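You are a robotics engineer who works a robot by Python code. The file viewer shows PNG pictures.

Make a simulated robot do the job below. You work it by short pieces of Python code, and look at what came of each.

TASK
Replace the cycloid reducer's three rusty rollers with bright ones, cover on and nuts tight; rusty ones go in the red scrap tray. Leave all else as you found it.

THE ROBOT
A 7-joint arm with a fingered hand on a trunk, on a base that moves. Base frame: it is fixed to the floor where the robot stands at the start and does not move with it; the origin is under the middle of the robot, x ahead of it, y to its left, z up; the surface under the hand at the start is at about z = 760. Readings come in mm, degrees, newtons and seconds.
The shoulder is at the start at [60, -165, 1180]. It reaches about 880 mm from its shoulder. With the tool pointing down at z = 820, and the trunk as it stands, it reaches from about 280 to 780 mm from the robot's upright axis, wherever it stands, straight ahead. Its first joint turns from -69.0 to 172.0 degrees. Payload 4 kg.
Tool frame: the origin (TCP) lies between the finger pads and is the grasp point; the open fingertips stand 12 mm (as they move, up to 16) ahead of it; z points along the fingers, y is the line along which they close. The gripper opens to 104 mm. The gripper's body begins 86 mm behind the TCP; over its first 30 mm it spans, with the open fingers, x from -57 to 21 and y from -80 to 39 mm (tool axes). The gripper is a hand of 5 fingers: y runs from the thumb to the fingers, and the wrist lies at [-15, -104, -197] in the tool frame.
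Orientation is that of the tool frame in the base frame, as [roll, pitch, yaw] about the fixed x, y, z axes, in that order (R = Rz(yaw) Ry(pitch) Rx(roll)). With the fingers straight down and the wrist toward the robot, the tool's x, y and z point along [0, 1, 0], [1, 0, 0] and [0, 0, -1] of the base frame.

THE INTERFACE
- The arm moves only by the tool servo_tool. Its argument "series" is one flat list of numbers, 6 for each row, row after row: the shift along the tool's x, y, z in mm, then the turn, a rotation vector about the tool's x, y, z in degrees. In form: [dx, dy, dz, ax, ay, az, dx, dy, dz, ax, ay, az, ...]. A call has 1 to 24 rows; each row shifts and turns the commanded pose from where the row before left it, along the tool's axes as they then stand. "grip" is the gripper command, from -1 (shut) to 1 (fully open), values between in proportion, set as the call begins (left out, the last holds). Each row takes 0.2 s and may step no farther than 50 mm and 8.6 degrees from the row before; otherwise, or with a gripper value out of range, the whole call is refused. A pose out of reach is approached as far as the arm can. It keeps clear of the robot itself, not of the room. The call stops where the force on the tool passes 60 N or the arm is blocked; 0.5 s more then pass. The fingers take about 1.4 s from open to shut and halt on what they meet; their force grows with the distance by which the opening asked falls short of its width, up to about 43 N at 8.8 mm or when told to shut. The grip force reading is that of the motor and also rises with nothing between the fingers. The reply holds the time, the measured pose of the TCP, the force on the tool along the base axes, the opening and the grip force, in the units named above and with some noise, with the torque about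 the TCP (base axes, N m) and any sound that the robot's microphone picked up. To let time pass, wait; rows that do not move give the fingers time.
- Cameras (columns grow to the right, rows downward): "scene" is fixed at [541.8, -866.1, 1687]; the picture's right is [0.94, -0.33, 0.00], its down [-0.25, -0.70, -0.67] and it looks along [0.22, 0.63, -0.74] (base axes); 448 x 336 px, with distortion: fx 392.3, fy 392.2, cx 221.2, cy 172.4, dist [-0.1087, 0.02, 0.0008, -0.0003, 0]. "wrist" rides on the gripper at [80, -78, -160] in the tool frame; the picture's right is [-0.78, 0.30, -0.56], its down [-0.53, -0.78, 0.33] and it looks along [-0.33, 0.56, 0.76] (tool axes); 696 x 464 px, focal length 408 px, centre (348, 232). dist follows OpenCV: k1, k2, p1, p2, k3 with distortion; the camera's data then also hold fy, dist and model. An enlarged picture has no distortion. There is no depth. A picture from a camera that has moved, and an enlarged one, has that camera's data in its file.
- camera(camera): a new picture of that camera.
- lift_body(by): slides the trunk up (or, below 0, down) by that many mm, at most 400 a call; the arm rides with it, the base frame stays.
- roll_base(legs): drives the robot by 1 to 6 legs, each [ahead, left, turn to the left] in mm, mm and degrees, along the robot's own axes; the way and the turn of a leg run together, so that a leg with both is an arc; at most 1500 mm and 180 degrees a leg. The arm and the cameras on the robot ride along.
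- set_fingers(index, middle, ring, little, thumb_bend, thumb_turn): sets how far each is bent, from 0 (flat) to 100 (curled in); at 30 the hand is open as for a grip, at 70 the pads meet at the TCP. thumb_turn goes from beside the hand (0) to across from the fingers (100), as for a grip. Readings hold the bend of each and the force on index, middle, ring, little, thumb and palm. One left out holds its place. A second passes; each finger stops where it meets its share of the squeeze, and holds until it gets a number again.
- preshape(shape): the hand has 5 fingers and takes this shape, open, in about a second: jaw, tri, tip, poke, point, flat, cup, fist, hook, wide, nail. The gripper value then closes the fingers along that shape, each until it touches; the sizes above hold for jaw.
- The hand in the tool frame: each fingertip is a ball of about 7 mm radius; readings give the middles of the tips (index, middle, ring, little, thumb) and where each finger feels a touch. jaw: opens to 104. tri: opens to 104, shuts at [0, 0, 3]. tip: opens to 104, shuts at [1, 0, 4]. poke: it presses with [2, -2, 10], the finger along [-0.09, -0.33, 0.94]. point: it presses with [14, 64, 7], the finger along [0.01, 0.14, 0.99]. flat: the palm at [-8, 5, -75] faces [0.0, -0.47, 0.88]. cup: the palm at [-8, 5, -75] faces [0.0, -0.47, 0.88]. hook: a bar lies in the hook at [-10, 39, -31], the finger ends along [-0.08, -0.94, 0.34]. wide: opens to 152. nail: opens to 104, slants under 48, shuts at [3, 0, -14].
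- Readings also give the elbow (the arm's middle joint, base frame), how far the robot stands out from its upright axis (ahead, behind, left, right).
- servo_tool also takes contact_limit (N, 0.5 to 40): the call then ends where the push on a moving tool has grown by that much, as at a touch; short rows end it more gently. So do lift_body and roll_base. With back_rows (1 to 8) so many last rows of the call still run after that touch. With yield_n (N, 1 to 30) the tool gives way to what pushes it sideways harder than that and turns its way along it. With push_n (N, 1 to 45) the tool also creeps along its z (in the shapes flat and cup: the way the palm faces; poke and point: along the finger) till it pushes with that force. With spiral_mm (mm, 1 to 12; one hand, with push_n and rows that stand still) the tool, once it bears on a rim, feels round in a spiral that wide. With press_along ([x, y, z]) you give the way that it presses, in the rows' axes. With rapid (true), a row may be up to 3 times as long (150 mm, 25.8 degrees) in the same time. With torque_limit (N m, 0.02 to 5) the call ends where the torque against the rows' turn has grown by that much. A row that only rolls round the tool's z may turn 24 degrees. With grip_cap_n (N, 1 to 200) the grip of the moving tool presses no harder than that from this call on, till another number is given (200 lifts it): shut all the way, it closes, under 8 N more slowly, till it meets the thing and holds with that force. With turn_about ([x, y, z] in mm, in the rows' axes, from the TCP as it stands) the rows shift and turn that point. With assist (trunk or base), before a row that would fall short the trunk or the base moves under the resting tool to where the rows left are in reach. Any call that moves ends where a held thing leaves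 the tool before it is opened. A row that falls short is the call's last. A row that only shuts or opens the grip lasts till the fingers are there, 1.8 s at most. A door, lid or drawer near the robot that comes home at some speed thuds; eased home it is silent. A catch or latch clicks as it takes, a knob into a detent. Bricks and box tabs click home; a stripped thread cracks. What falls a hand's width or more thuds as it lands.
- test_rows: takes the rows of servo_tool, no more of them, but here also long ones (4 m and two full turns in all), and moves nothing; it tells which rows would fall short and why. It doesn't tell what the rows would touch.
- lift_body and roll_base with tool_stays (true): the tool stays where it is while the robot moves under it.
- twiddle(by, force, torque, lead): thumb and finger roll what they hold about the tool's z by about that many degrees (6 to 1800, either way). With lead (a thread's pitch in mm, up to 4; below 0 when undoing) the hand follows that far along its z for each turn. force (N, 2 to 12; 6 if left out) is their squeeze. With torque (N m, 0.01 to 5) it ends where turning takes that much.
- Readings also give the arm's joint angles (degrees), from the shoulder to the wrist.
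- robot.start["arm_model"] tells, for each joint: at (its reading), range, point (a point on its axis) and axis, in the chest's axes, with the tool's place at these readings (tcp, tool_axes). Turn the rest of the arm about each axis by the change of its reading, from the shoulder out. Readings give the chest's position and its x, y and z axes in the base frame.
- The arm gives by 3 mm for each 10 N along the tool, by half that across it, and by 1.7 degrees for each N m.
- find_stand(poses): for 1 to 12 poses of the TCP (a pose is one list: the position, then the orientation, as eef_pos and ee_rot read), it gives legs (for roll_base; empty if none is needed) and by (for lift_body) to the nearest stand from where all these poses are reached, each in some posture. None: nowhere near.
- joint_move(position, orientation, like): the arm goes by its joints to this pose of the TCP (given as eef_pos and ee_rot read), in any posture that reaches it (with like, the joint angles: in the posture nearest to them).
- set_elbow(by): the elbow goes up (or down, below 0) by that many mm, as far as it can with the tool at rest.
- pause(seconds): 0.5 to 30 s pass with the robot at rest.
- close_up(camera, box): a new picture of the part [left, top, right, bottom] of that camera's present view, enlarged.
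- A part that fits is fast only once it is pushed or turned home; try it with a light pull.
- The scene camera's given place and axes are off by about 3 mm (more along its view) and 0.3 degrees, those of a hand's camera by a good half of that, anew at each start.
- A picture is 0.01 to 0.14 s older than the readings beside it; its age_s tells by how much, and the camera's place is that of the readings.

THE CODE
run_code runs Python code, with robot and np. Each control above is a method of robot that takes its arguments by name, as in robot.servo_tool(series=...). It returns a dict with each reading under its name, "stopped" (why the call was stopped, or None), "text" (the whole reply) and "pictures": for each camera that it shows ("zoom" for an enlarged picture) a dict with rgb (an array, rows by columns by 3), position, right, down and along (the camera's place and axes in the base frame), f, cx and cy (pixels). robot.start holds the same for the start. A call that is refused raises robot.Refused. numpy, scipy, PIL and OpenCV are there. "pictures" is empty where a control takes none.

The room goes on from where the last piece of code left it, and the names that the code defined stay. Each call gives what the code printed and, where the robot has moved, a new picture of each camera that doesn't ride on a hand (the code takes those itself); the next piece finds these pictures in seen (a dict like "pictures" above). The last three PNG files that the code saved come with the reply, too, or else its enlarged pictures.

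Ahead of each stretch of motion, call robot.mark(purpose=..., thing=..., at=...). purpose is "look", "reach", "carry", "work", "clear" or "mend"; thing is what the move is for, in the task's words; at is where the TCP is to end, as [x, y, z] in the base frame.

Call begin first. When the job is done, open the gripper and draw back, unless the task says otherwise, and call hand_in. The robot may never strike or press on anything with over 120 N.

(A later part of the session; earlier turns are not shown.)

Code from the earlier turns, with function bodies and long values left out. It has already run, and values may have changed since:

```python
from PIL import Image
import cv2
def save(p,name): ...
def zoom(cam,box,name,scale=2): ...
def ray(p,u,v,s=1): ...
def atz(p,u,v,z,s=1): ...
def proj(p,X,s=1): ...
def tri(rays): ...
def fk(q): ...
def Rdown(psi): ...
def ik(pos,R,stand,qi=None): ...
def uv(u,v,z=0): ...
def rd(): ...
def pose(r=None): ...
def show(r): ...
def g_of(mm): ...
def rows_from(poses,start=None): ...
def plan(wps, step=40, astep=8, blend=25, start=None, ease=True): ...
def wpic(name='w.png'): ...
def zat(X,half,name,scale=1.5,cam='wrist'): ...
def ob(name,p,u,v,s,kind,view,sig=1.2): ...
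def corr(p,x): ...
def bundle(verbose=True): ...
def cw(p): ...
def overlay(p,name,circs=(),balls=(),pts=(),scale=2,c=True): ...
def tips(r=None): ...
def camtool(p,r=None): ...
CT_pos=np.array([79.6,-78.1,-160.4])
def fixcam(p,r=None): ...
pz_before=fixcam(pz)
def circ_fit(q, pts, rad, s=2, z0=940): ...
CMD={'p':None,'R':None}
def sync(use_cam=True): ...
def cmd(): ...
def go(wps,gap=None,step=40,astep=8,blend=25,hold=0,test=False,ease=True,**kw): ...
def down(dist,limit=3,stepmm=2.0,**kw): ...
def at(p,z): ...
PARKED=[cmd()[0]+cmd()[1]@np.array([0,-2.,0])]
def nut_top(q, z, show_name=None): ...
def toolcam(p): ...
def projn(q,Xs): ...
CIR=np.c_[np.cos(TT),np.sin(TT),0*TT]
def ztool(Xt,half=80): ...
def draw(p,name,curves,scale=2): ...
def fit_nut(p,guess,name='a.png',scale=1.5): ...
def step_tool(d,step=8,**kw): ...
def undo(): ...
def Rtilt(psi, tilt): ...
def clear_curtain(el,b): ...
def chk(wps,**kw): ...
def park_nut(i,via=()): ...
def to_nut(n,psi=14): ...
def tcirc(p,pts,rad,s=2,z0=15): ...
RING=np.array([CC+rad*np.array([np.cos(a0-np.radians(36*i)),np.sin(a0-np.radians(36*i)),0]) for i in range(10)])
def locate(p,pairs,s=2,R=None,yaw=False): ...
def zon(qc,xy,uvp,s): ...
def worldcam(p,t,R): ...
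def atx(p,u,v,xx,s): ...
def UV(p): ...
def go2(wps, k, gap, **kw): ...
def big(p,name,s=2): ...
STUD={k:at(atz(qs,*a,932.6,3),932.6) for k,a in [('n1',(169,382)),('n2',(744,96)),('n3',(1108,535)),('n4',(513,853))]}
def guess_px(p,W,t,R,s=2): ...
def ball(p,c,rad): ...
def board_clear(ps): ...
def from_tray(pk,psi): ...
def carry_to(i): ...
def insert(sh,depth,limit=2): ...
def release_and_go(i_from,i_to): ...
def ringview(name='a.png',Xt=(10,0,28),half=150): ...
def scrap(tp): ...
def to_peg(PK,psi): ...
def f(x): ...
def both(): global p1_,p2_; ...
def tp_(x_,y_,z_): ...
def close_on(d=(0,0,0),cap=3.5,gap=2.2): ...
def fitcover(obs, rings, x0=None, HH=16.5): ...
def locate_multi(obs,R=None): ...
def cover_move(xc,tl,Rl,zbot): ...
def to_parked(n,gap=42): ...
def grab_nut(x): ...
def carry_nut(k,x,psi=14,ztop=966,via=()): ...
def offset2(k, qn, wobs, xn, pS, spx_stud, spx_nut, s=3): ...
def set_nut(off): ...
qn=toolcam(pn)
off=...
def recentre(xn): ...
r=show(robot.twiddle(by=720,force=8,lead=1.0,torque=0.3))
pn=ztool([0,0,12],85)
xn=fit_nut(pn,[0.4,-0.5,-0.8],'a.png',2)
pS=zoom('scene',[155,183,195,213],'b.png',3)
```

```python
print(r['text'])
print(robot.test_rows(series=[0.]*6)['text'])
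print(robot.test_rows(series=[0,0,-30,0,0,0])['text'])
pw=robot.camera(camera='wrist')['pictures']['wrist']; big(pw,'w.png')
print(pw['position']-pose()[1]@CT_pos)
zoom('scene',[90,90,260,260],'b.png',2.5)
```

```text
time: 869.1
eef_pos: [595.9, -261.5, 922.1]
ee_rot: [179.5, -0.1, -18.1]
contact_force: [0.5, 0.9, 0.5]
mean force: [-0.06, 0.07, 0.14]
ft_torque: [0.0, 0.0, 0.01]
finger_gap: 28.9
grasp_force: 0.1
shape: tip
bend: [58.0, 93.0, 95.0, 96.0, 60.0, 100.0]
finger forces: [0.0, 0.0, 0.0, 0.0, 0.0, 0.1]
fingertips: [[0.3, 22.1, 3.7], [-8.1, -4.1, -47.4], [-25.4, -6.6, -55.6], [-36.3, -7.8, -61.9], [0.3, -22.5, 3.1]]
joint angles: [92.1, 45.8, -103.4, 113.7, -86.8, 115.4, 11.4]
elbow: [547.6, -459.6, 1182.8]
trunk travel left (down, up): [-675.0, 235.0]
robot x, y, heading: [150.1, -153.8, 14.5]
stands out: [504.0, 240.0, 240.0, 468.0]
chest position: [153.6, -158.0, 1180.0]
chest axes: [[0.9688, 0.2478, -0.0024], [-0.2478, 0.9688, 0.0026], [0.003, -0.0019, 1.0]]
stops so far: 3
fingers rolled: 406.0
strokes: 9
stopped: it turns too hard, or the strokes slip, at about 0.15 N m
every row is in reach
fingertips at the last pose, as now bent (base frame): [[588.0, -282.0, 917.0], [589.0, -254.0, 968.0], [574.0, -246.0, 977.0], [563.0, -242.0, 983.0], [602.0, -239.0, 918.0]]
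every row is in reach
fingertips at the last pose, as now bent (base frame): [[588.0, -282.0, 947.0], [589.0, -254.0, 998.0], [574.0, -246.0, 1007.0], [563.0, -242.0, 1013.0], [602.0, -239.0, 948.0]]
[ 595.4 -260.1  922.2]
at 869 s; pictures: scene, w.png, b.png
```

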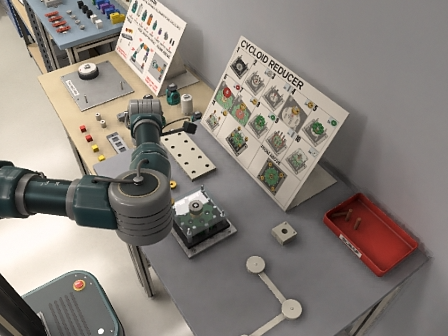

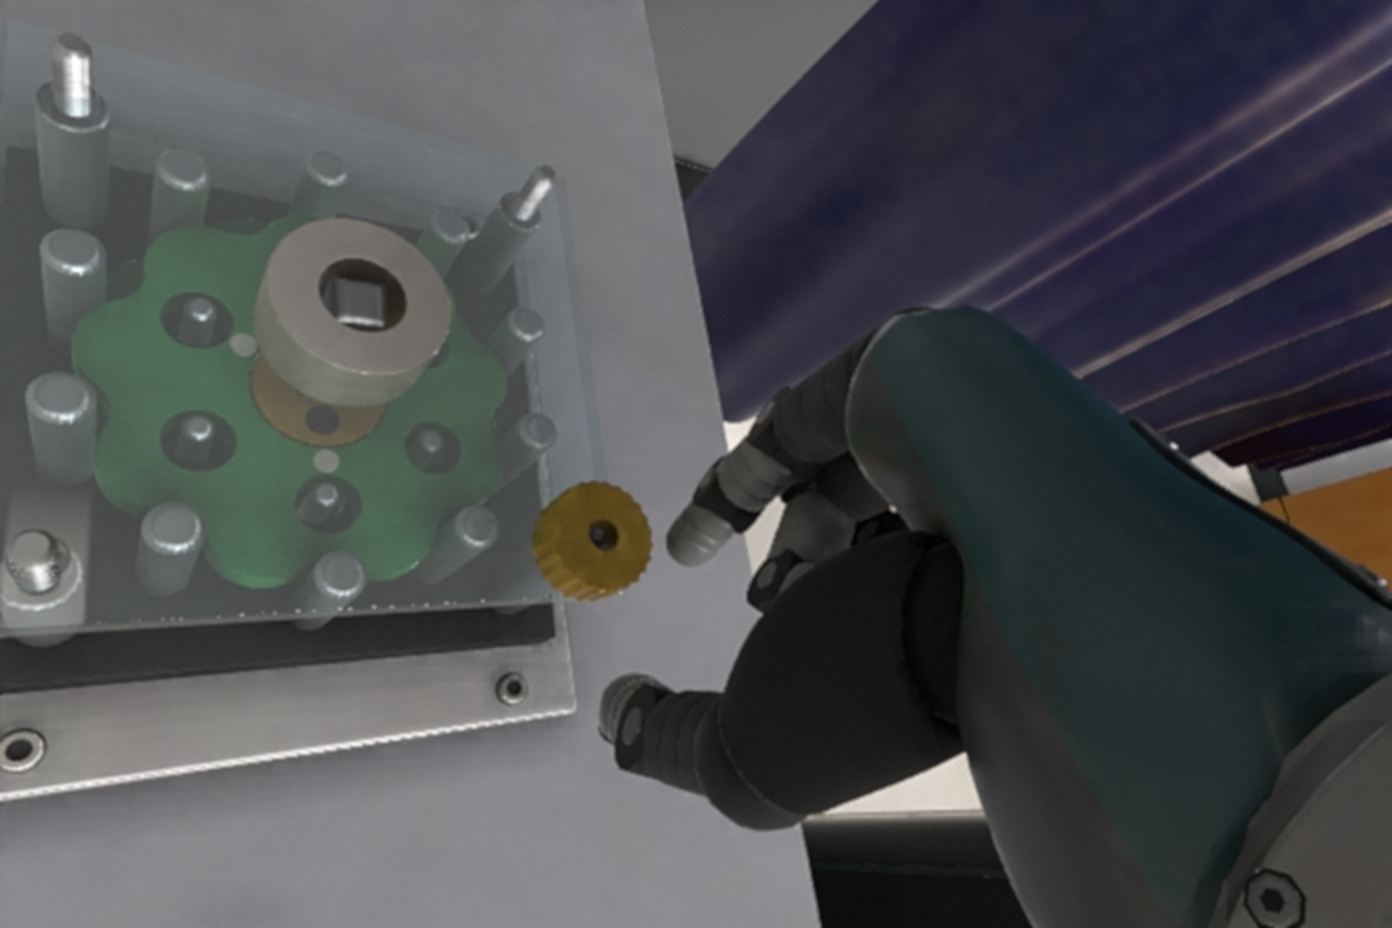

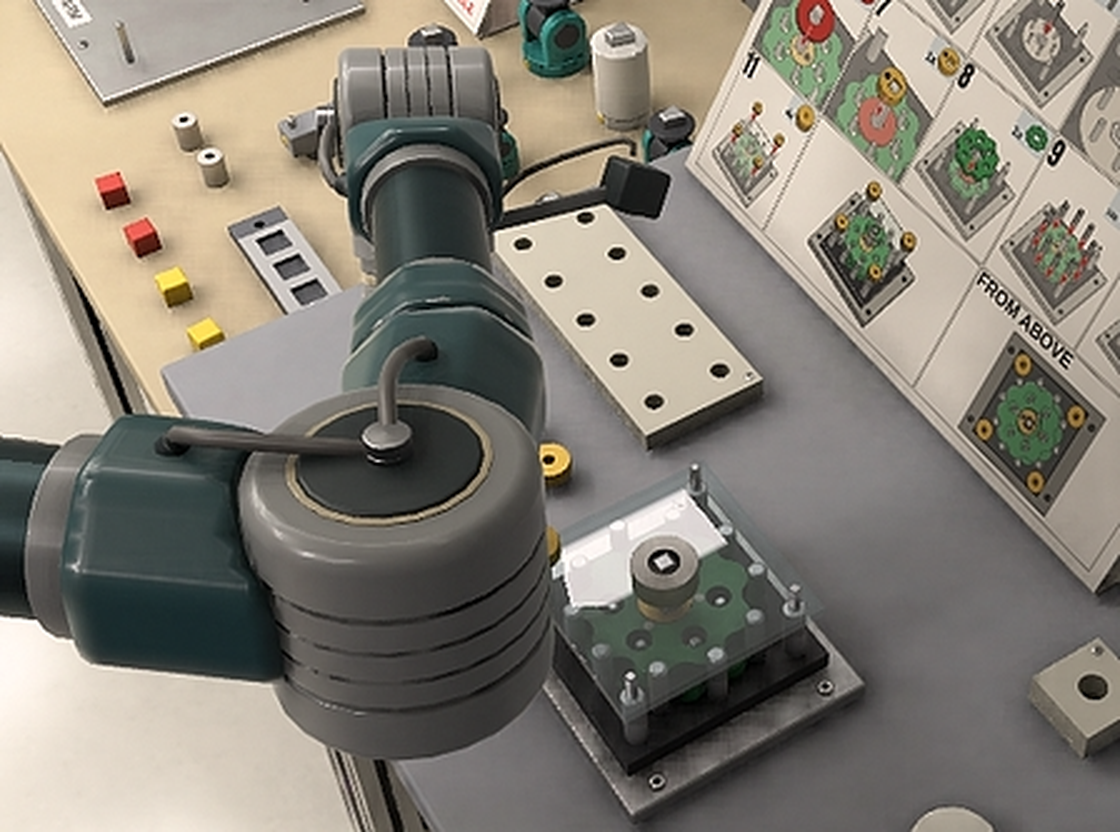

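```python
sync();c,R=cmd();n=STUD['n1']
w=[(at(c,975),None),(at(n,980),-47),(at(n,975),14),(at(n,955),14)]
print(board_clear(plan(w,start=cmd())))
if chk(w,step=20,astep=7,blend=10):
    robot.mark(purpose='mend',thing='cover nut',at=[float(a) for a in at(n,935)])
    r=go(w,step=20,astep=7,blend=10,gap=36,grip_cap_n=7,hold=2)
x=fit_nut(ztool([0,0,20]),[0,0,19]);print(cmd()[0])
```

```text
(236, ((80, -78, -160), 625, -372, 1102))
t 874.6 pos [620.9, -272.1, 955.6] rot [179.9, 0.1, 103.9] F [-0.1, 0.0, 0.2] T [0.01, -0.01, -0.03] gap 34.0 gf 0.0 stop None
   tips [-0.1, 25.2, 3.9] [-0.1, -26.6, 3.2] ff [0.1, 0.1, 0.1, 0.1, 0.1, 0.0] q [116.7, 79.3, -124.4, 138.4, -127.8, 64.3, -110.9]
   >> mean force: [-0.21, -0.14, 0.28]
   >> joints allow a turn about the tool's z of: [310.0, -30.0]
   >> stops so far: 3
nut in tool [-0.1  0.6 18.6] med res 0.37 inl 0.93
[ 621.5 -270.5  955. ]
at 875 s; pictures: scene, a.png
```

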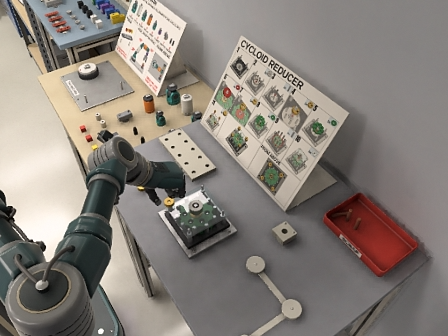

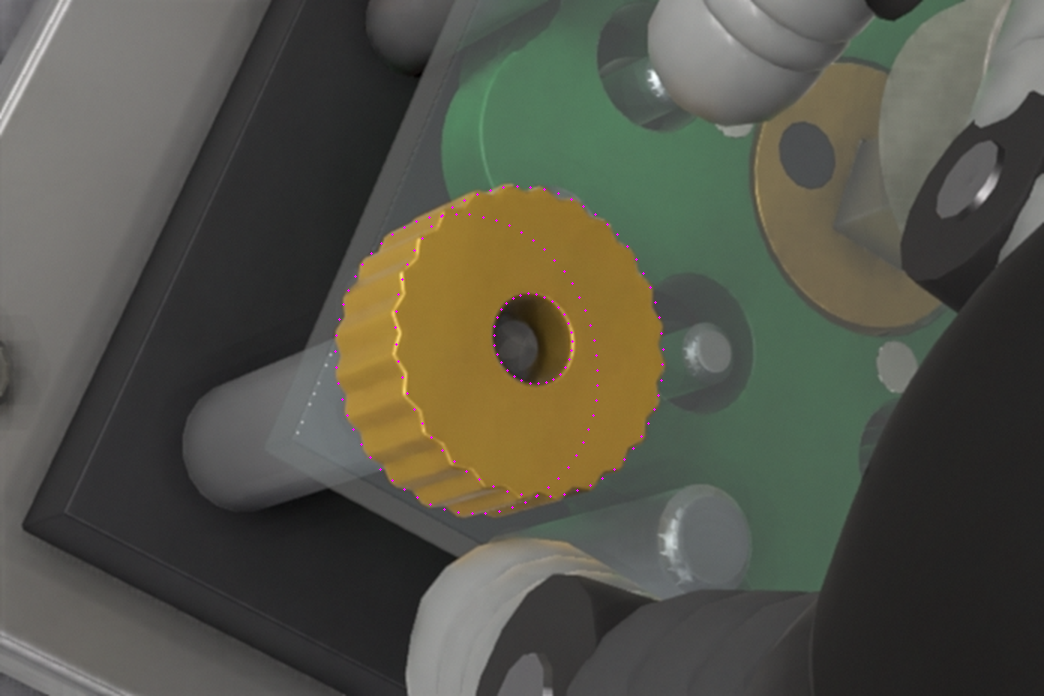

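```python
def knurl(p,x):
    q=toolcam(p);hsv=cv2.cvtColor(p['rgb'],cv2.COLOR_RGB2HSV)
    m=((hsv[...,0]>12)&(hsv[...,0]<30)&(hsv[...,1]>130)&(hsv[...,2]>30)).astype(np.float32)
    from scipy.ndimage import map_coordinates
    th=np.radians(np.arange(150,240,1.0));rr=np.arange(10.5,13,0.04);rad=[]
    for a in th:
        uvp=projn(q,x+np.c_[rr*np.cos(a),rr*np.sin(a),0*rr]);rad.append(10.5+0.04*map_coordinates(m,[uvp[:,1],uvp[:,0]],order=1).sum())
    rad=np.array(rad);best=None
    for N_ in (24,):
        A=np.c_[np.cos(N_*th),np.sin(N_*th),np.ones_like(th),np.cos(th),np.sin(th)];c,res,_,_=np.linalg.lstsq(A,rad,rcond=None)
        ph=np.degrees(np.arctan2(c[1],c[0]))/N_;amp=np.hypot(c[0],c[1])
    yaw=pose()[1];ps=np.degrees(np.arctan2(yaw[1,1],yaw[0,1]))
    return round((ph-ps)%15,1),round(amp,2)   # clockwise phase in the world, mod 15
def look_nut(name='a.png'):
    p=ztool([0,0,6],70);x=fit_nut(p,[0.4,-0.5,-0.8],name,1.5);print('knurl',knurl(p,x));return x
c,R=cmd();tg=c+R@(x-np.array([0.4,-0.8,-0.6]))
r=go([(tg+[0,0,8],None),(tg,None)],step=5,blend=3,contact_limit=3)
x=look_nut()
robot.mark(purpose='work',thing='cover nut',at=[float(a) for a in at(n,935)])
r=show(robot.servo_tool(series=[0.]*24,grip=-1,grip_cap_n=15))
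x=look_nut()
r=show(robot.servo_tool(series=[0,0,0,0,0,2.5]*6+[0.]*18,grip_cap_n=15,torque_limit=0.2))
x=look_nut()
```

```text
t 876.3 pos [622.9, -272.5, 936.4] rot [179.9, 0.1, 103.9] F [0.5, 0.3, 0.9] T [0.01, 0.0, -0.01] gap 34.0 gf 0.0 stop None
   tips [-0.1, 25.2, 3.9] [-0.1, -26.6, 3.2] ff [0.0, 0.1, 0.0, 0.1, 0.1, 0.0] q [113.7, 78.8, -125.5, 137.6, -131.8, 62.2, -109.1]
   >> joints allow a turn about the tool's z of: [310.0, -30.0]
   >> stops so far: 3
nut in tool [ 1.4 -1.1 -0.5] med res 0.52 inl 0.88
knurl (np.float64(13.7), np.float64(0.26))
t 878.4 pos [623.1, -272.1, 936.9] rot [179.9, 0.1, 103.9] F [-1.4, -0.4, -0.3] T [0.02, 0.0, 0.03] gap 16.0 gf 14.9 stop None
   tips [-0.4, 15.1, 3.4] [-0.5, -16.5, 3.2] ff [13.2, 0.1, 0.1, 0.0, 14.9, 0.0] q [113.7, 78.7, -125.5, 137.5, -131.6, 62.2, -109.2]
   >> mean force: [-0.76, -0.1, 0.24]
   >> touch: [[1.0, 11.1, 3.8], -, -, -, [-0.2, -11.1, 3.0]]
   >> joints allow a turn about the tool's z of: [310.0, -30.0]
   >> stops so far: 3
nut in tool [ 1.  -1.2  0.3] med res 0.6 inl 0.7
knurl (np.float64(13.8), np.float64(0.24))
t 880.4 pos [621.7, -273.7, 934.9] rot [179.8, 0.1, 89.0] F [-1.4, -4.6, 1.9] T [-0.04, -0.02, 0.05] gap 15.3 gf 15.0 stop None
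   tips [-0.4, 15.1, 3.4] [-2.2, -14.3, 2.6] ff [12.5, 0.0, 0.0, 0.1, 15.3, 0.0] q [111.1, 73.2, -123.5, 138.8, -134.5, 73.6, -90.0]
   >> mean force: [-1.37, -4.37, 2.5]
   >> touch: [[2.4, 10.9, 3.9], -, -, -, [0.0, -11.0, 2.6]]
   >> joints allow a turn about the tool's z of: [290.0, -50.0]
   >> stops so far: 3
nut in tool [ 2.5 -1.3 -0.6] med res 0.65 inl 0.73
knurl (np.float64(13.2), np.float64(0.18))
at 880 s; pictures: scene, a.png
```

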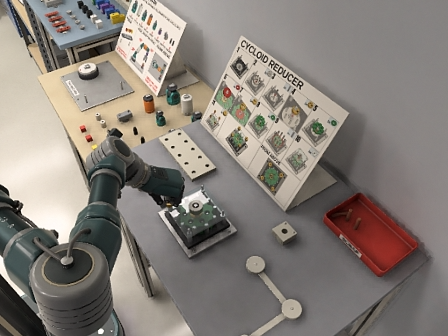

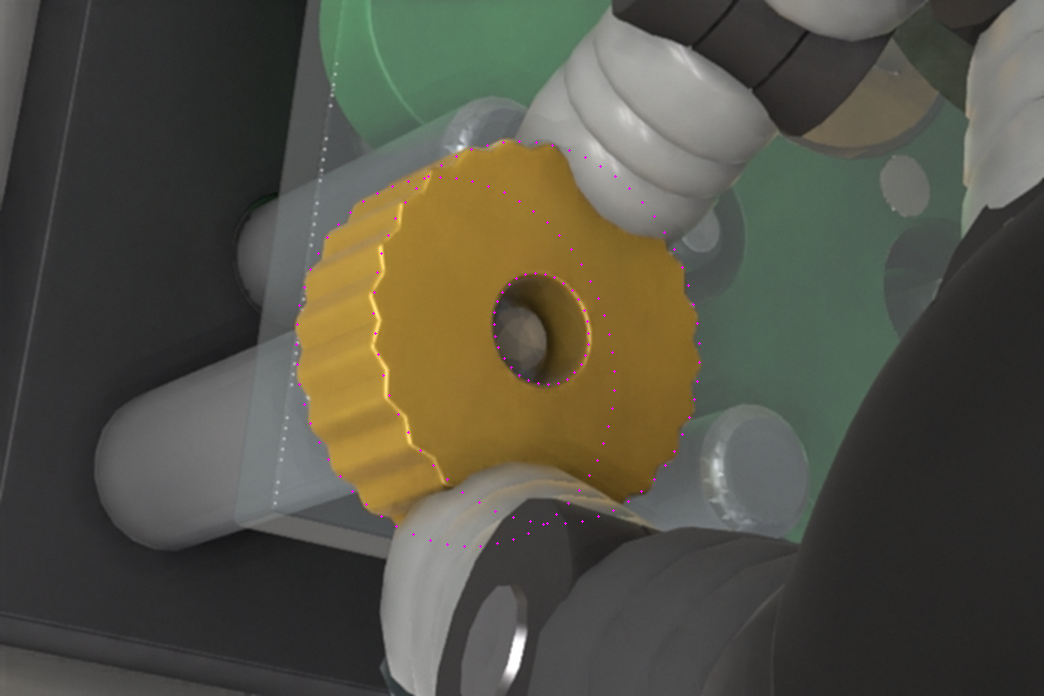

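```python
def zturn(deg,shift=(0,0,0),cap=15,lim=0.2,rate=2.5):
    n_=int(np.ceil(deg/rate));rows=[float(shift[0])/n_,float(shift[1])/n_,float(shift[2])/n_,0,0,deg/n_]*n_
    r=robot.servo_tool(series=rows+[0.]*18,grip_cap_n=cap,torque_limit=lim);show(r);sync();return r
r=zturn(8,(1.5,0,0))
x=look_nut()
print([robot.camera(camera='wrist')['ft_torque'] if 'ft_torque' in robot.camera(camera='wrist') else None for _ in range(1)])
```

```text
t 881.9 pos [622.1, -272.0, 934.1] rot [-180.0, 0.3, 80.8] F [-3.2, -7.0, 0.2] T [-0.07, -0.03, 0.11] gap 15.2 gf 15.2 stop None
   tips [-0.4, 15.1, 3.4] [-4.0, -14.1, 3.7] ff [12.6, 0.0, 0.0, 0.1, 17.8, 0.1] q [109.9, 69.2, -122.2, 138.5, -133.3, 80.1, -80.5]
   >> mean force: [-2.62, -7.8, 0.67]
   >> touch: [[1.2, 10.9, 3.9], -, -, -, [-1.2, -11.7, 3.2]]
   >> joints allow a turn about the tool's z of: [290.0, -60.0]
   >> stops so far: 3
nut in tool [ 1.9 -1.2 -0.2] med res 0.65 inl 0.73
knurl (np.float64(13.9), np.float64(0.23))
[None]
at 882 s; pictures: scene, a.png
```

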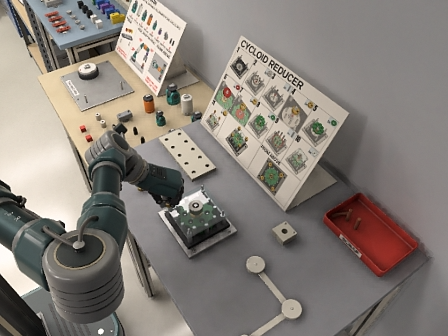

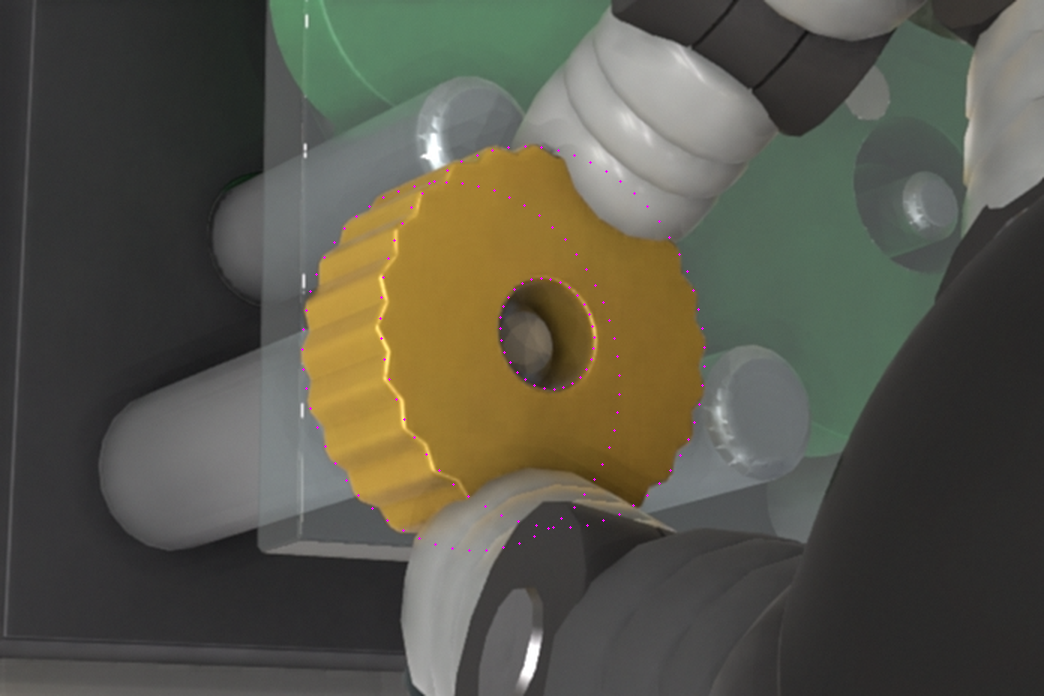

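```python
c,R=cmd()
robot.mark(purpose='clear',thing='cover nut',at=[float(c[0]),float(c[1]),975.])
r=show(robot.servo_tool(series=[0.]*12,grip=g_of(40),grip_cap_n=7));sync()
def to_parked(n,gap=42,top=975):
    c=cmd()[0]
    w=[(at(c,top),None),(at(n,top-10),14),(at(n,897),14)]
    if not chk(w,step=22,blend=18): return None
    robot.mark(purpose='reach',thing='cover nut',at=[float(a) for a in at(n,873)])
    r=go(w,gap=gap,step=22,blend=18,hold=2)
    print('cmd',cmd()[0])
    return fit_nut(ztool([0,0,24]),[0,0,23])
if max(r['finger forces'])<1:
    x=to_parked(PARKED[1],top=985)
```

```text
t 884.3 pos [621.1, -272.2, 934.0] rot [-180.0, 0.3, 80.8] F [-0.6, -0.1, -0.6] T [0.01, 0.0, 0.0] gap 41.2 gf 0.1 stop None
   tips [0.1, 26.6, 4.2] [-0.6, -28.6, 3.1] ff [0.1, 0.0, 0.0, 0.0, 0.0, 0.0] q [109.8, 69.5, -122.2, 138.6, -133.3, 79.9, -80.7]
   >> mean force: [-0.63, -1.73, 0.29]
   >> joints allow a turn about the tool's z of: [290.0, -60.0]
   >> stops so far: 3
t 887.3 pos [651.9, -165.9, 899.2] rot [179.8, -0.5, 104.0] F [0.5, 0.7, -0.1] T [0.0, 0.01, -0.02] gap 42.7 gf 0.0 stop None
   tips [-0.6, 27.7, 4.3] [0.6, -28.3, 2.5] ff [0.1, 0.0, 0.1, 0.0, 0.0, 0.0] q [101.0, 53.7, -120.0, 127.7, -138.2, 63.9, -89.3]
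   >> mean force: [0.15, -0.2, -0.27]
   >> joints allow a turn about the tool's z of: [300.0, -40.0]
   >> stops so far: 3
cmd [ 650.  -168.6  897. ]
nut in tool [-2.1 -2.6 24.2] med res 0.42 inl 0.84
at 887 s; pictures: scene, a.png
```

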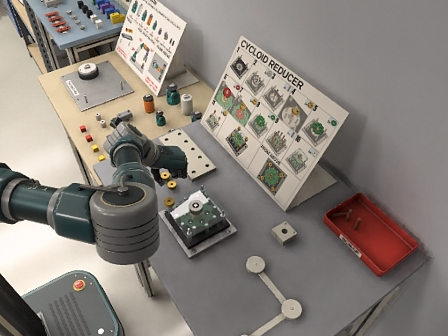

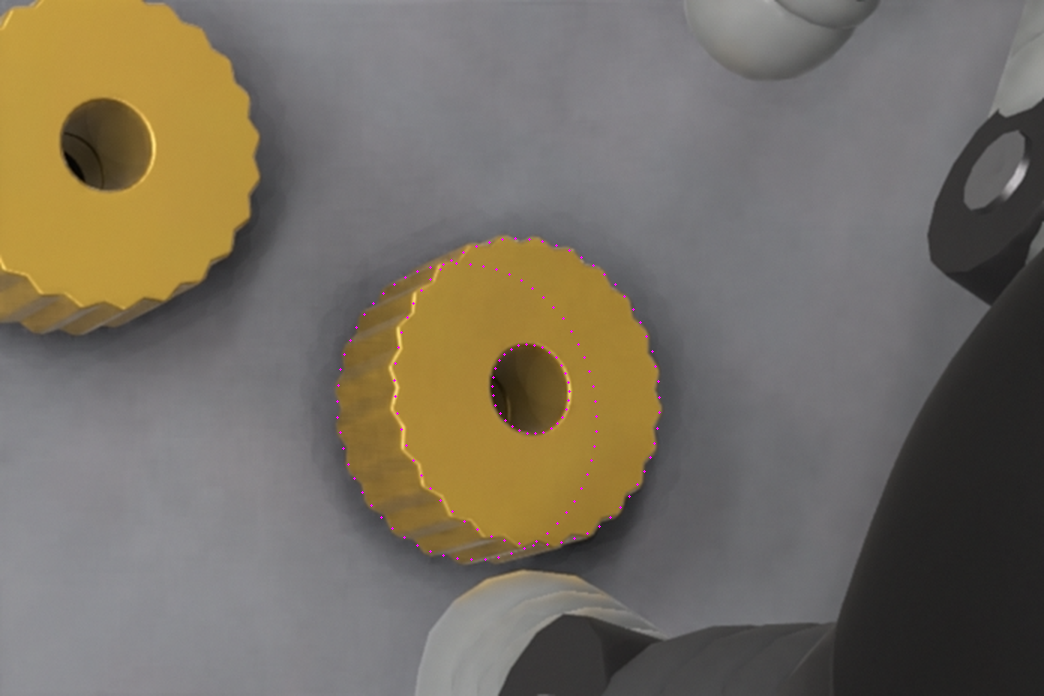

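```python
NG=np.array([0.5,-1.6,-0.6])
x,ok=grab_nut(x);print(ok)
SPX={}
def carry_nut(k,x,psi=14,ztop=951):
    c,R=cmd();Rd=Rdown(psi);n=STUD[k]-Rd@np.array([x[0],x[1],0])
    w=[(at(c,985),None),(at(n,985),psi),(at(n,ztop+9+x[2]),psi)]
    print('board',board_clear(plan(w,start=cmd())))
    if not chk(w,step=22,blend=15): return None
    robot.mark(purpose='carry',thing='cover nut',at=[float(a) for a in at(n,939)])
    ps=plan(w,22,8,15,start=cmd());ps+=[(ps[-1][0]-[0,0,dz],ps[-1][1]) for dz in (3.5,6.5,8.2,9)]
    r=show(robot.servo_tool(series=rows_from(ps,cmd()),grip_cap_n=7));CMD['p'],CMD['R']=ps[-1];print('cmd',CMD['p'])
    return view_nut(k,x)
SBOX={'n1':[155,183,195,213],'n2':[183,168,223,198],'n3':[200,190,240,220],'n4':[170,206,210,236]}
def view_nut(k,x):
    p=ztool([0,0,20],95);xn=fit_nut(p,x,None);t,R=pose()
    pts={'post top':at(STUD[k],915),'post foot':at(STUD[k],881.5)}
    draw(p,'a.png',[xn+12*CIR[::3],xn+3.5*CIR[::6]]+[(RING[i]+3.6*CIR[::9]-t)@R for i in range(10)])
    g={i:guess_px(p,[RING[i]],t,R)[0].round() for i in range(10)};g.update({a:guess_px(p,[b],t,R)[0].round() for a,b in pts.items()})
    print({k:tuple(int(a) for a in v) for k,v in g.items() if 0<v[0]<1392 and 0<v[1]<928})
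    return p,xn,zoom('scene',SBOX[k],'b.png',3)
SREF={k:robot.close_up(camera='scene',box=SBOX[k])['pictures']['zoom'] for k in ('n2','n3','n4')}
Image.fromarray(np.hstack([SREF[k]['rgb'] for k in ('n2','n3','n4')])).resize((448*3,336)).save('c.png')
if ok: pn,xn,pS=carry_nut('n3',x)
```

```text
t 889.4 pos [650.6, -168.0, 874.4] rot [179.8, -0.5, 104.0] F [0.8, -0.1, 0.7] T [0.0, -0.02, -0.02] gap 42.7 gf 0.0 stop None
   tips [-0.6, 27.7, 4.3] [0.6, -28.3, 2.5] ff [0.0, 0.0, 0.0, 0.1, 0.1, 0.0] q [97.5, 53.7, -120.8, 126.7, -142.7, 62.8, -87.5]
   >> joints allow a turn about the tool's z of: [300.0, -40.0]
   >> stops so far: 3
nut in tool [ 1.  -0.3  0. ] med res 0.41 inl 0.8
t 890.6 pos [651.2, -168.4, 873.6] rot [179.9, -0.5, 104.0] F [0.3, 0.0, 0.7] T [0.01, 0.03, 0.01] gap 20.7 gf 0.2 stop None
   tips [0.5, 18.2, 4.8] [-0.1, -18.3, 3.0] ff [0.5, 0.0, 0.0, 0.0, 0.8, 0.1] q [97.4, 53.4, -120.8, 126.5, -142.5, 62.8, -87.5]
   >> mean force: [0.03, -0.1, -0.12]
   >> touch: [[0.7, 11.5, 3.4], -, -, -, [-0.2, -9.4, 3.7]]
   >> joints allow a turn about the tool's z of: [300.0, -40.0]
   >> stops so far: 3
nut in tool [ 0.2 -0.3 -0.2] med res 0.53 inl 0.7
False
at 891 s; pictures: scene, a.png, c.png
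```

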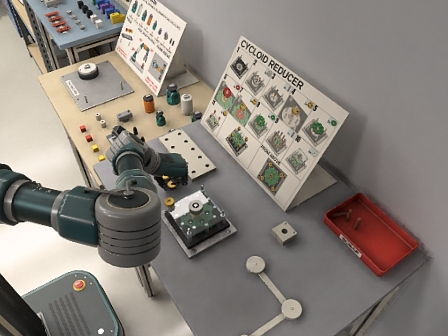

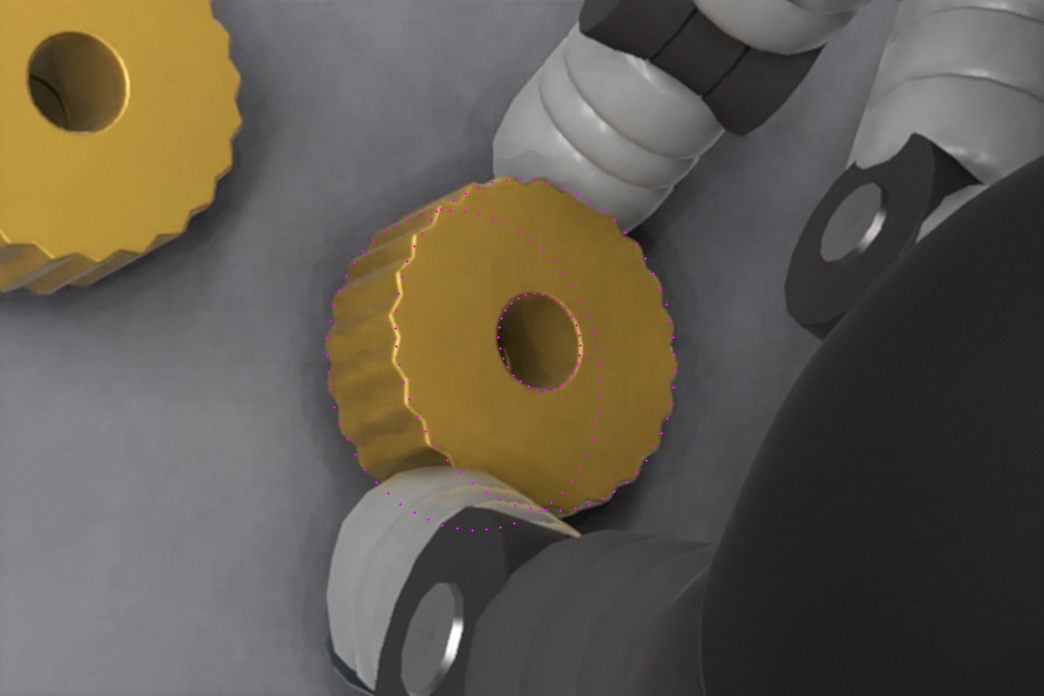

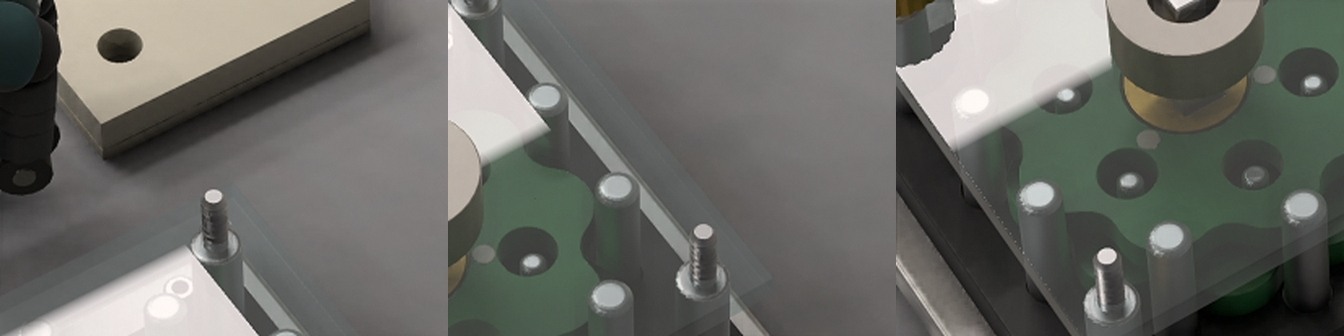

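```python
def cen(p,u,v,rad=12):
    g=p['rgb'].astype(float).mean(2);sub=g[v-rad:v+rad+1,u-rad:u+rad+1];m=(sub>0.88*sub[rad-2:rad+3,rad-2:rad+3].mean()).astype(np.uint8)
    n_,lab,st,ce=cv2.connectedComponentsWithStats(m);k=lab[rad,rad];return (ce[k]+[u-rad,v-rad]+0.5)*3-0.5,st[k,4]
for k,(u,v) in dict(n2=(214,197),n3=(255,232),n4=(211,257)).items():
    SPX[k],a=cen(SREF[k],u,v);print(k,SPX[k],a)
r=show(robot.servo_tool(series=[0.]*18,grip=-1,grip_cap_n=7))
x=fit_nut(ztool([0,0,3]),[0,0,0],None)
if r['finger forces'][0]>4: pn,xn,pS=carry_nut('n3',x)
```

```text
n2 [640.3 583. ] 164
n3 [765.6 688. ] 194
n4 [632.4 761.4] 213
t 891.7 pos [651.3, -168.5, 873.4] rot [179.9, -0.5, 103.9] F [0.1, 0.3, -0.1] T [-0.01, -0.02, 0.03] gap 20.0 gf 7.0 stop None
   tips [0.4, 16.2, 2.6] [0.4, -16.0, 3.7] ff [6.3, 0.1, 0.1, 0.0, 6.4, 0.0] q [97.4, 53.4, -120.8, 126.5, -142.6, 62.8, -87.5]
   >> mean force: [0.03, -0.27, -0.07]
   >> touch: [[1.2, 11.0, 3.3], -, -, -, [0.2, -9.9, 2.8]]
   >> joints allow a turn about the tool's z of: [300.0, -40.0]
   >> stops so far: 3
nut in tool [ 0.  -0.1 -0.8] med res 0.45 inl 0.7
board (157, ((24, 65, -55), 697, -482, 1014))
t 895.9 pos [738.2, -335.9, 951.1] rot [179.8, 0.0, 104.4] F [0.3, -0.2, -0.8] T [0.0, 0.0, 0.02] gap 19.8 gf 7.1 stop None
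   tips [0.4, 16.2, 2.6] [0.4, -16.0, 3.7] ff [6.5, 0.0, 0.0, 0.0, 6.5, 0.0] q [112.6, 77.8, -120.6, 113.5, -115.2, 51.3, -134.5]
   >> touch: [[-0.1, 12.1, 2.7], -, -, -, [0.2, -9.5, 2.7]]
   >> joints allow a turn about the tool's z of: [330.0, -20.0]
   >> stops so far: 3
cmd [ 735.8 -338.4  950.2]
nut in tool [ 0.2  0.2 -0.7] med res 0.48 inl 0.77
{3: (201, 361), 4: (388, 749), 'post top': (591, 552), 'post foot': (396, 618)}
at 896 s; pictures: scene, a.png, b.png
```

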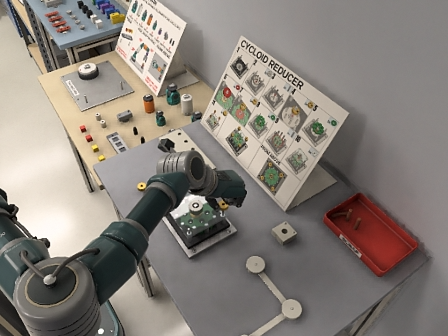

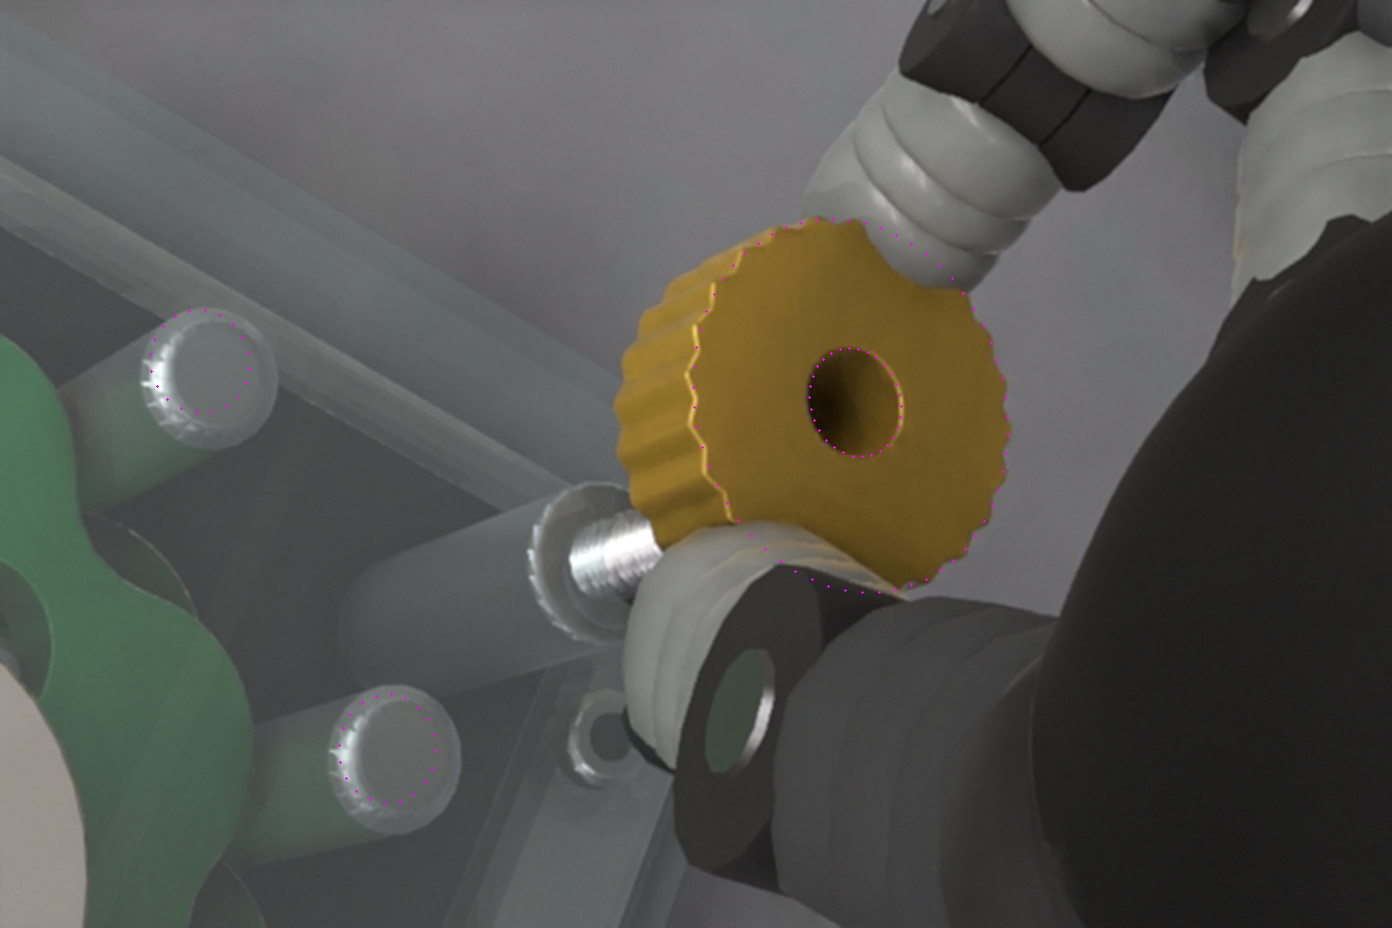

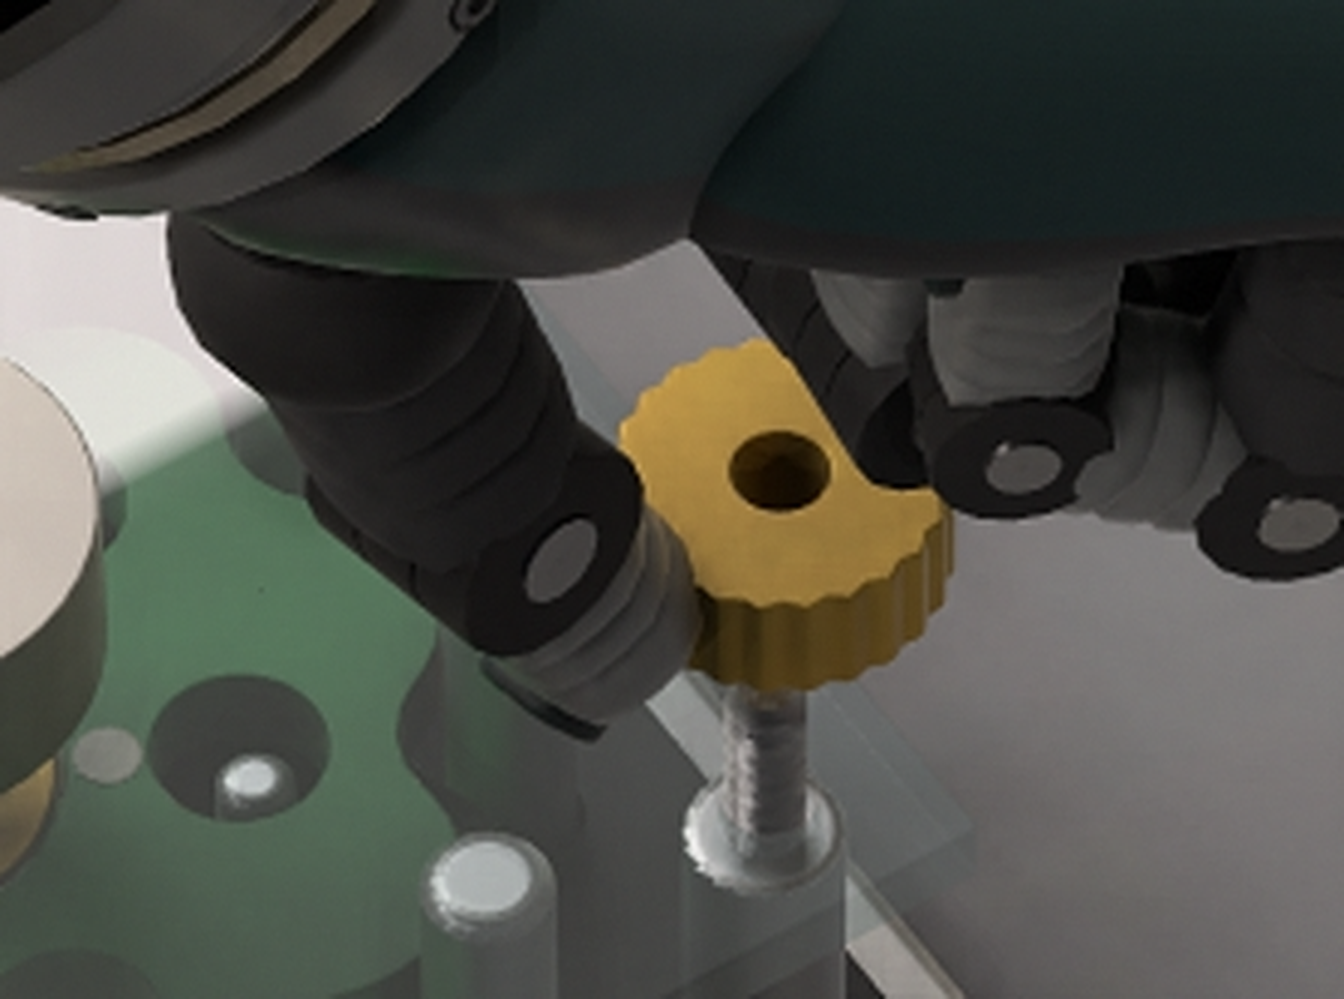

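```python
qn=toolcam(pn)
off,tl=offset2('n3',qn,[(at(STUD['n3'],915),(603,563)),(RING[3],(216,373)),(RING[4],(401,757))],xn,pS,SPX['n3'],(780,471))
def align(off,tl,k):
    dz=off[2]-14.5
    CMD['p']=tl.copy();CMD['R']=pose()[1]
    r=step_tool([off[0],off[1],dz],step=3,grip_cap_n=7,contact_limit=2.5)
    return view_nut(k,xn)
pn,xn,pS=align(off,tl,'n3')
```

```text
tool at [ 738.  -334.6  951.4] stud in tool [-3.1 -3.1 18.8] offset [-3.3 -3.3 19.5] res [ 0.   0.  -0.   0.1 -0.   0.  -0.1 -0.1 -0.  -0.   0.   0.1]
t 897.0 pos [735.2, -338.8, 946.2] rot [179.7, 0.0, 104.4] F [-0.2, 0.5, 0.0] T [0.0, -0.01, -0.01] gap 19.8 gf 6.6 stop None
   tips [0.4, 16.2, 2.6] [0.4, -16.0, 3.7] ff [6.5, 0.1, 0.1, 0.0, 6.5, 0.0] q [112.1, 78.7, -120.8, 113.9, -115.9, 50.7, -134.6]
   >> touch: [[0.3, 12.2, 3.1], -, -, -, [0.1, -9.9, 3.5]]
   >> joints allow a turn about the tool's z of: [330.0, -20.0]
   >> stops so far: 3
nut in tool [ 0.1  0.3 -0.5] med res 0.33 inl 0.77
{3: (224, 287), 4: (414, 678), 'post top': (617, 484), 'post foot': (417, 558)}
at 897 s; pictures: scene, a.png, b.png
```

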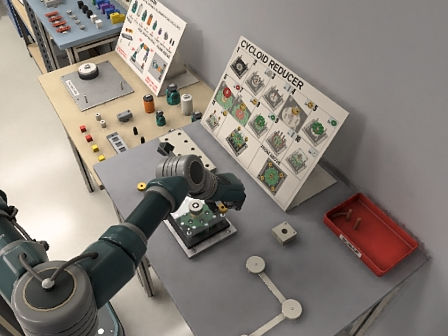

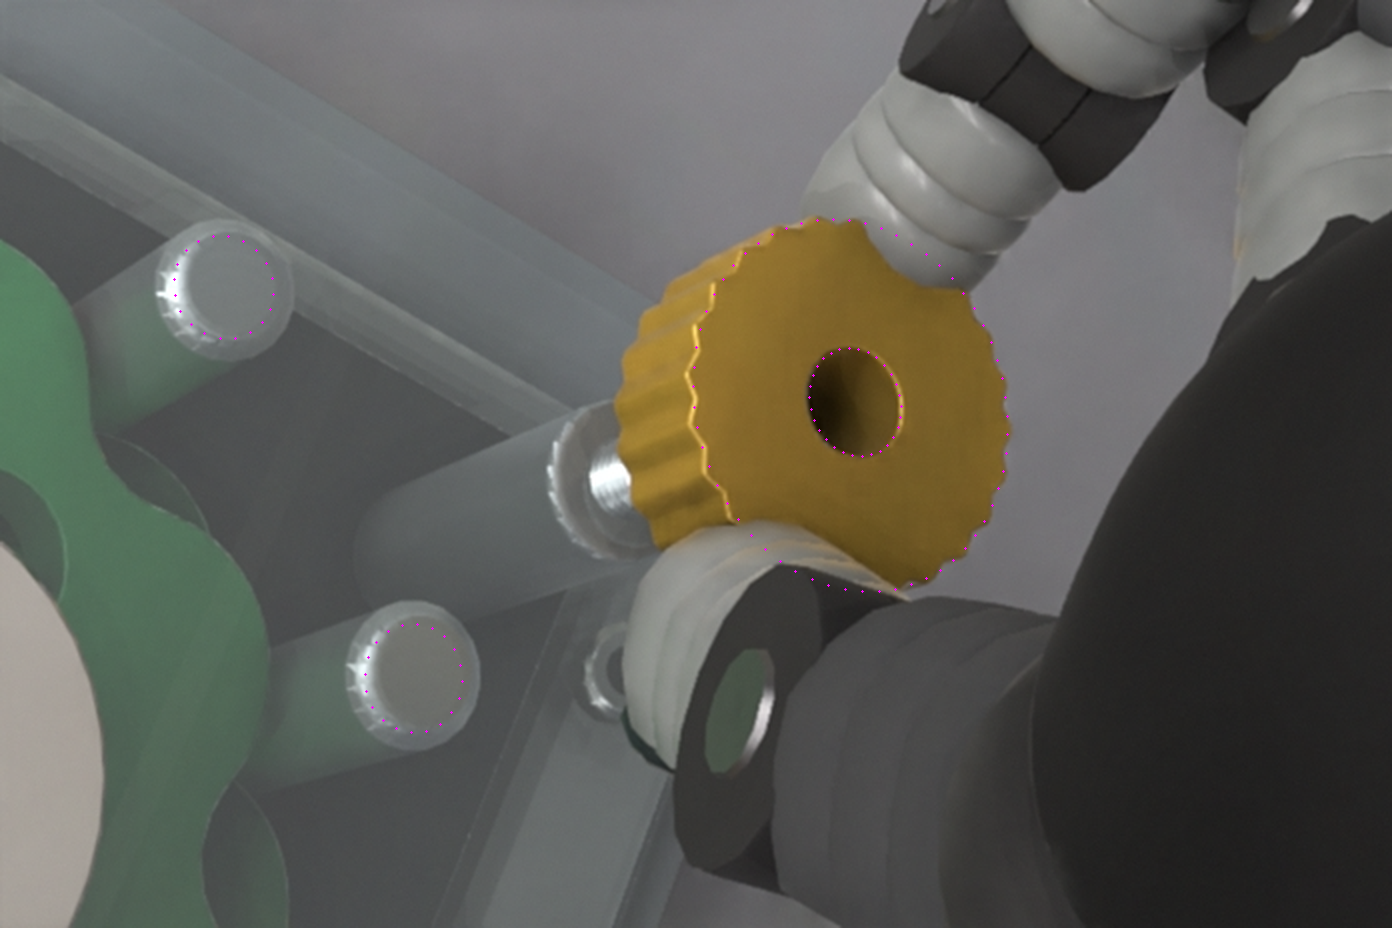

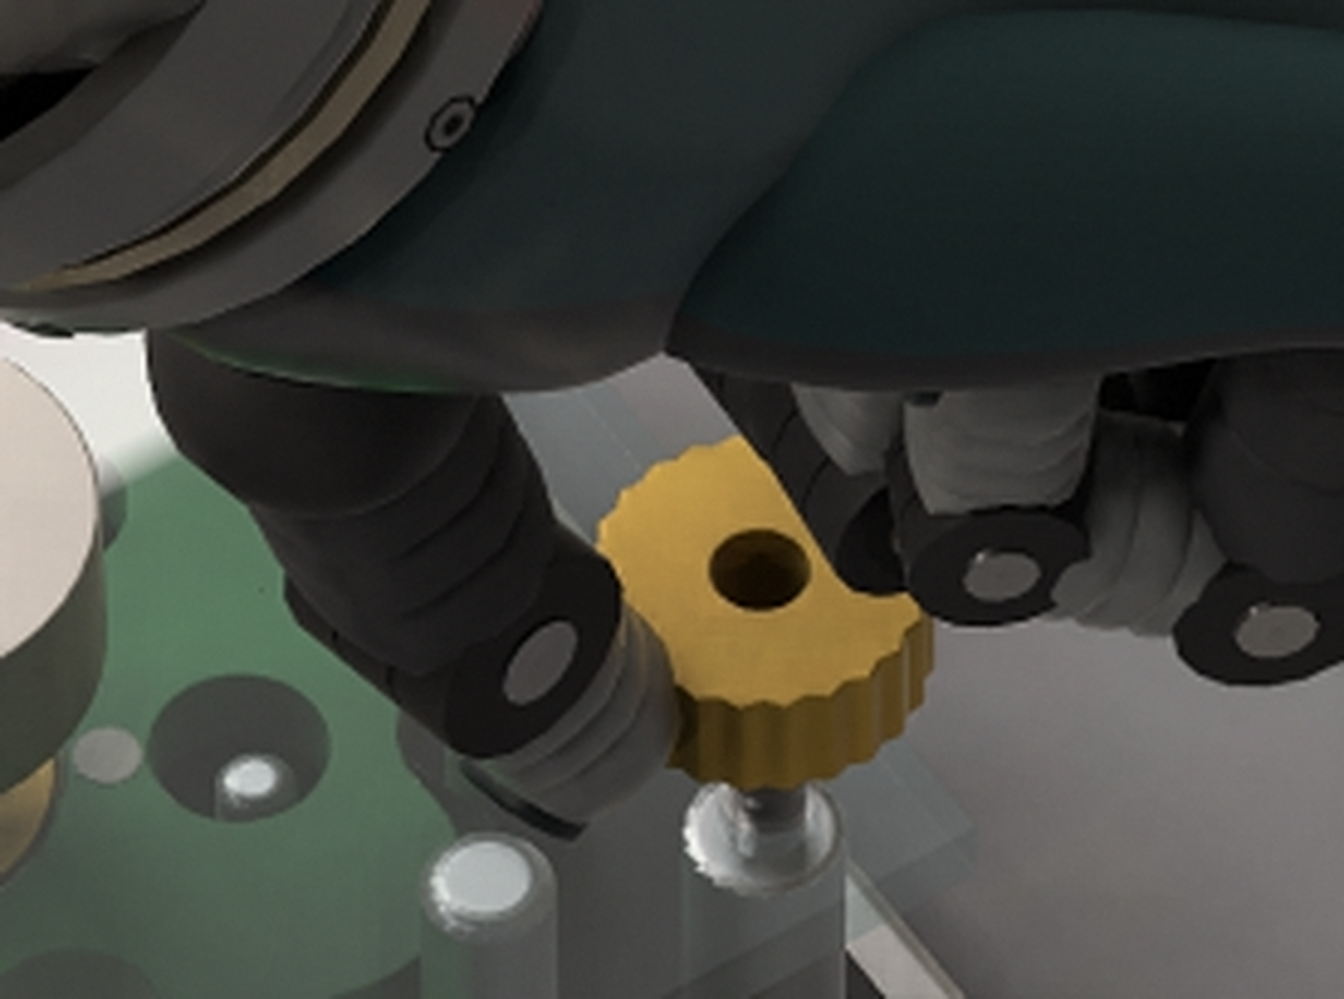

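```python
qn=toolcam(pn)
off,tl=offset2('n3',qn,[(at(STUD['n3'],915),(624,480)),(RING[3],(232,286)),(RING[4],(420,673))],xn,pS,SPX['n3'],(760,569))
def seat_and_run(k,off):
    r=insert([off[0],off[1]],off[2]-4.5,limit=2.5)
    xn=fit_nut(ztool([0,0,12],85),[0.4,-1,-1],'a.png',2);top=r['eef_pos'][2]-xn[2];print('top',top)
    if not r['stopped'] or top>942: return None
    robot.mark(purpose='work',thing='cover nut',at=[float(a) for a in at(STUD[k],935)])
    if np.linalg.norm((xn-[0.4,-0.5,-0.8])[:2])>1.4: show(recentre(xn))
    r=show(robot.twiddle(by=1800,force=8,lead=1.0,torque=0.06))
    x=look_nut();print('top',r['eef_pos'][2]-x[2]);return r
if np.hypot(*off[:2])<1.5: r=seat_and_run('n3',off)
```

```text
tool at [ 734.8 -338.5  946.3] stud in tool [-0.1  0.9 13.7] offset [-0.2  0.6 14.2] res [ 0.  -0.2  0.1  0.1 -0.   0.  -0.1 -0.2  0.  -0.2  0.2  0. ]
t 898.7 pos [735.8, -339.5, 937.9] rot [179.7, 0.0, 104.4] F [0.8, 0.4, 0.9] T [0.03, 0.05, 0.02] gap 20.8 gf 6.7 stop None
   tips [0.4, 16.2, 2.6] [-0.3, -16.5, 2.3] ff [7.0, 0.0, 0.0, 0.0, 5.9, 0.1] q [111.0, 78.5, -121.1, 113.6, -117.0, 49.6, -133.9]
   >> touch: [[-0.4, 12.1, 2.5], -, -, -, [-0.4, -10.1, 1.5]]
   >> joints allow a turn about the tool's z of: [330.0, -20.0]
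   >> stops so far: 3
nut in tool [ 0.2  0.1 -1.3] med res 0.52 inl 0.79
top 939.2334305445953
at 899 s; pictures: scene, a.png
```

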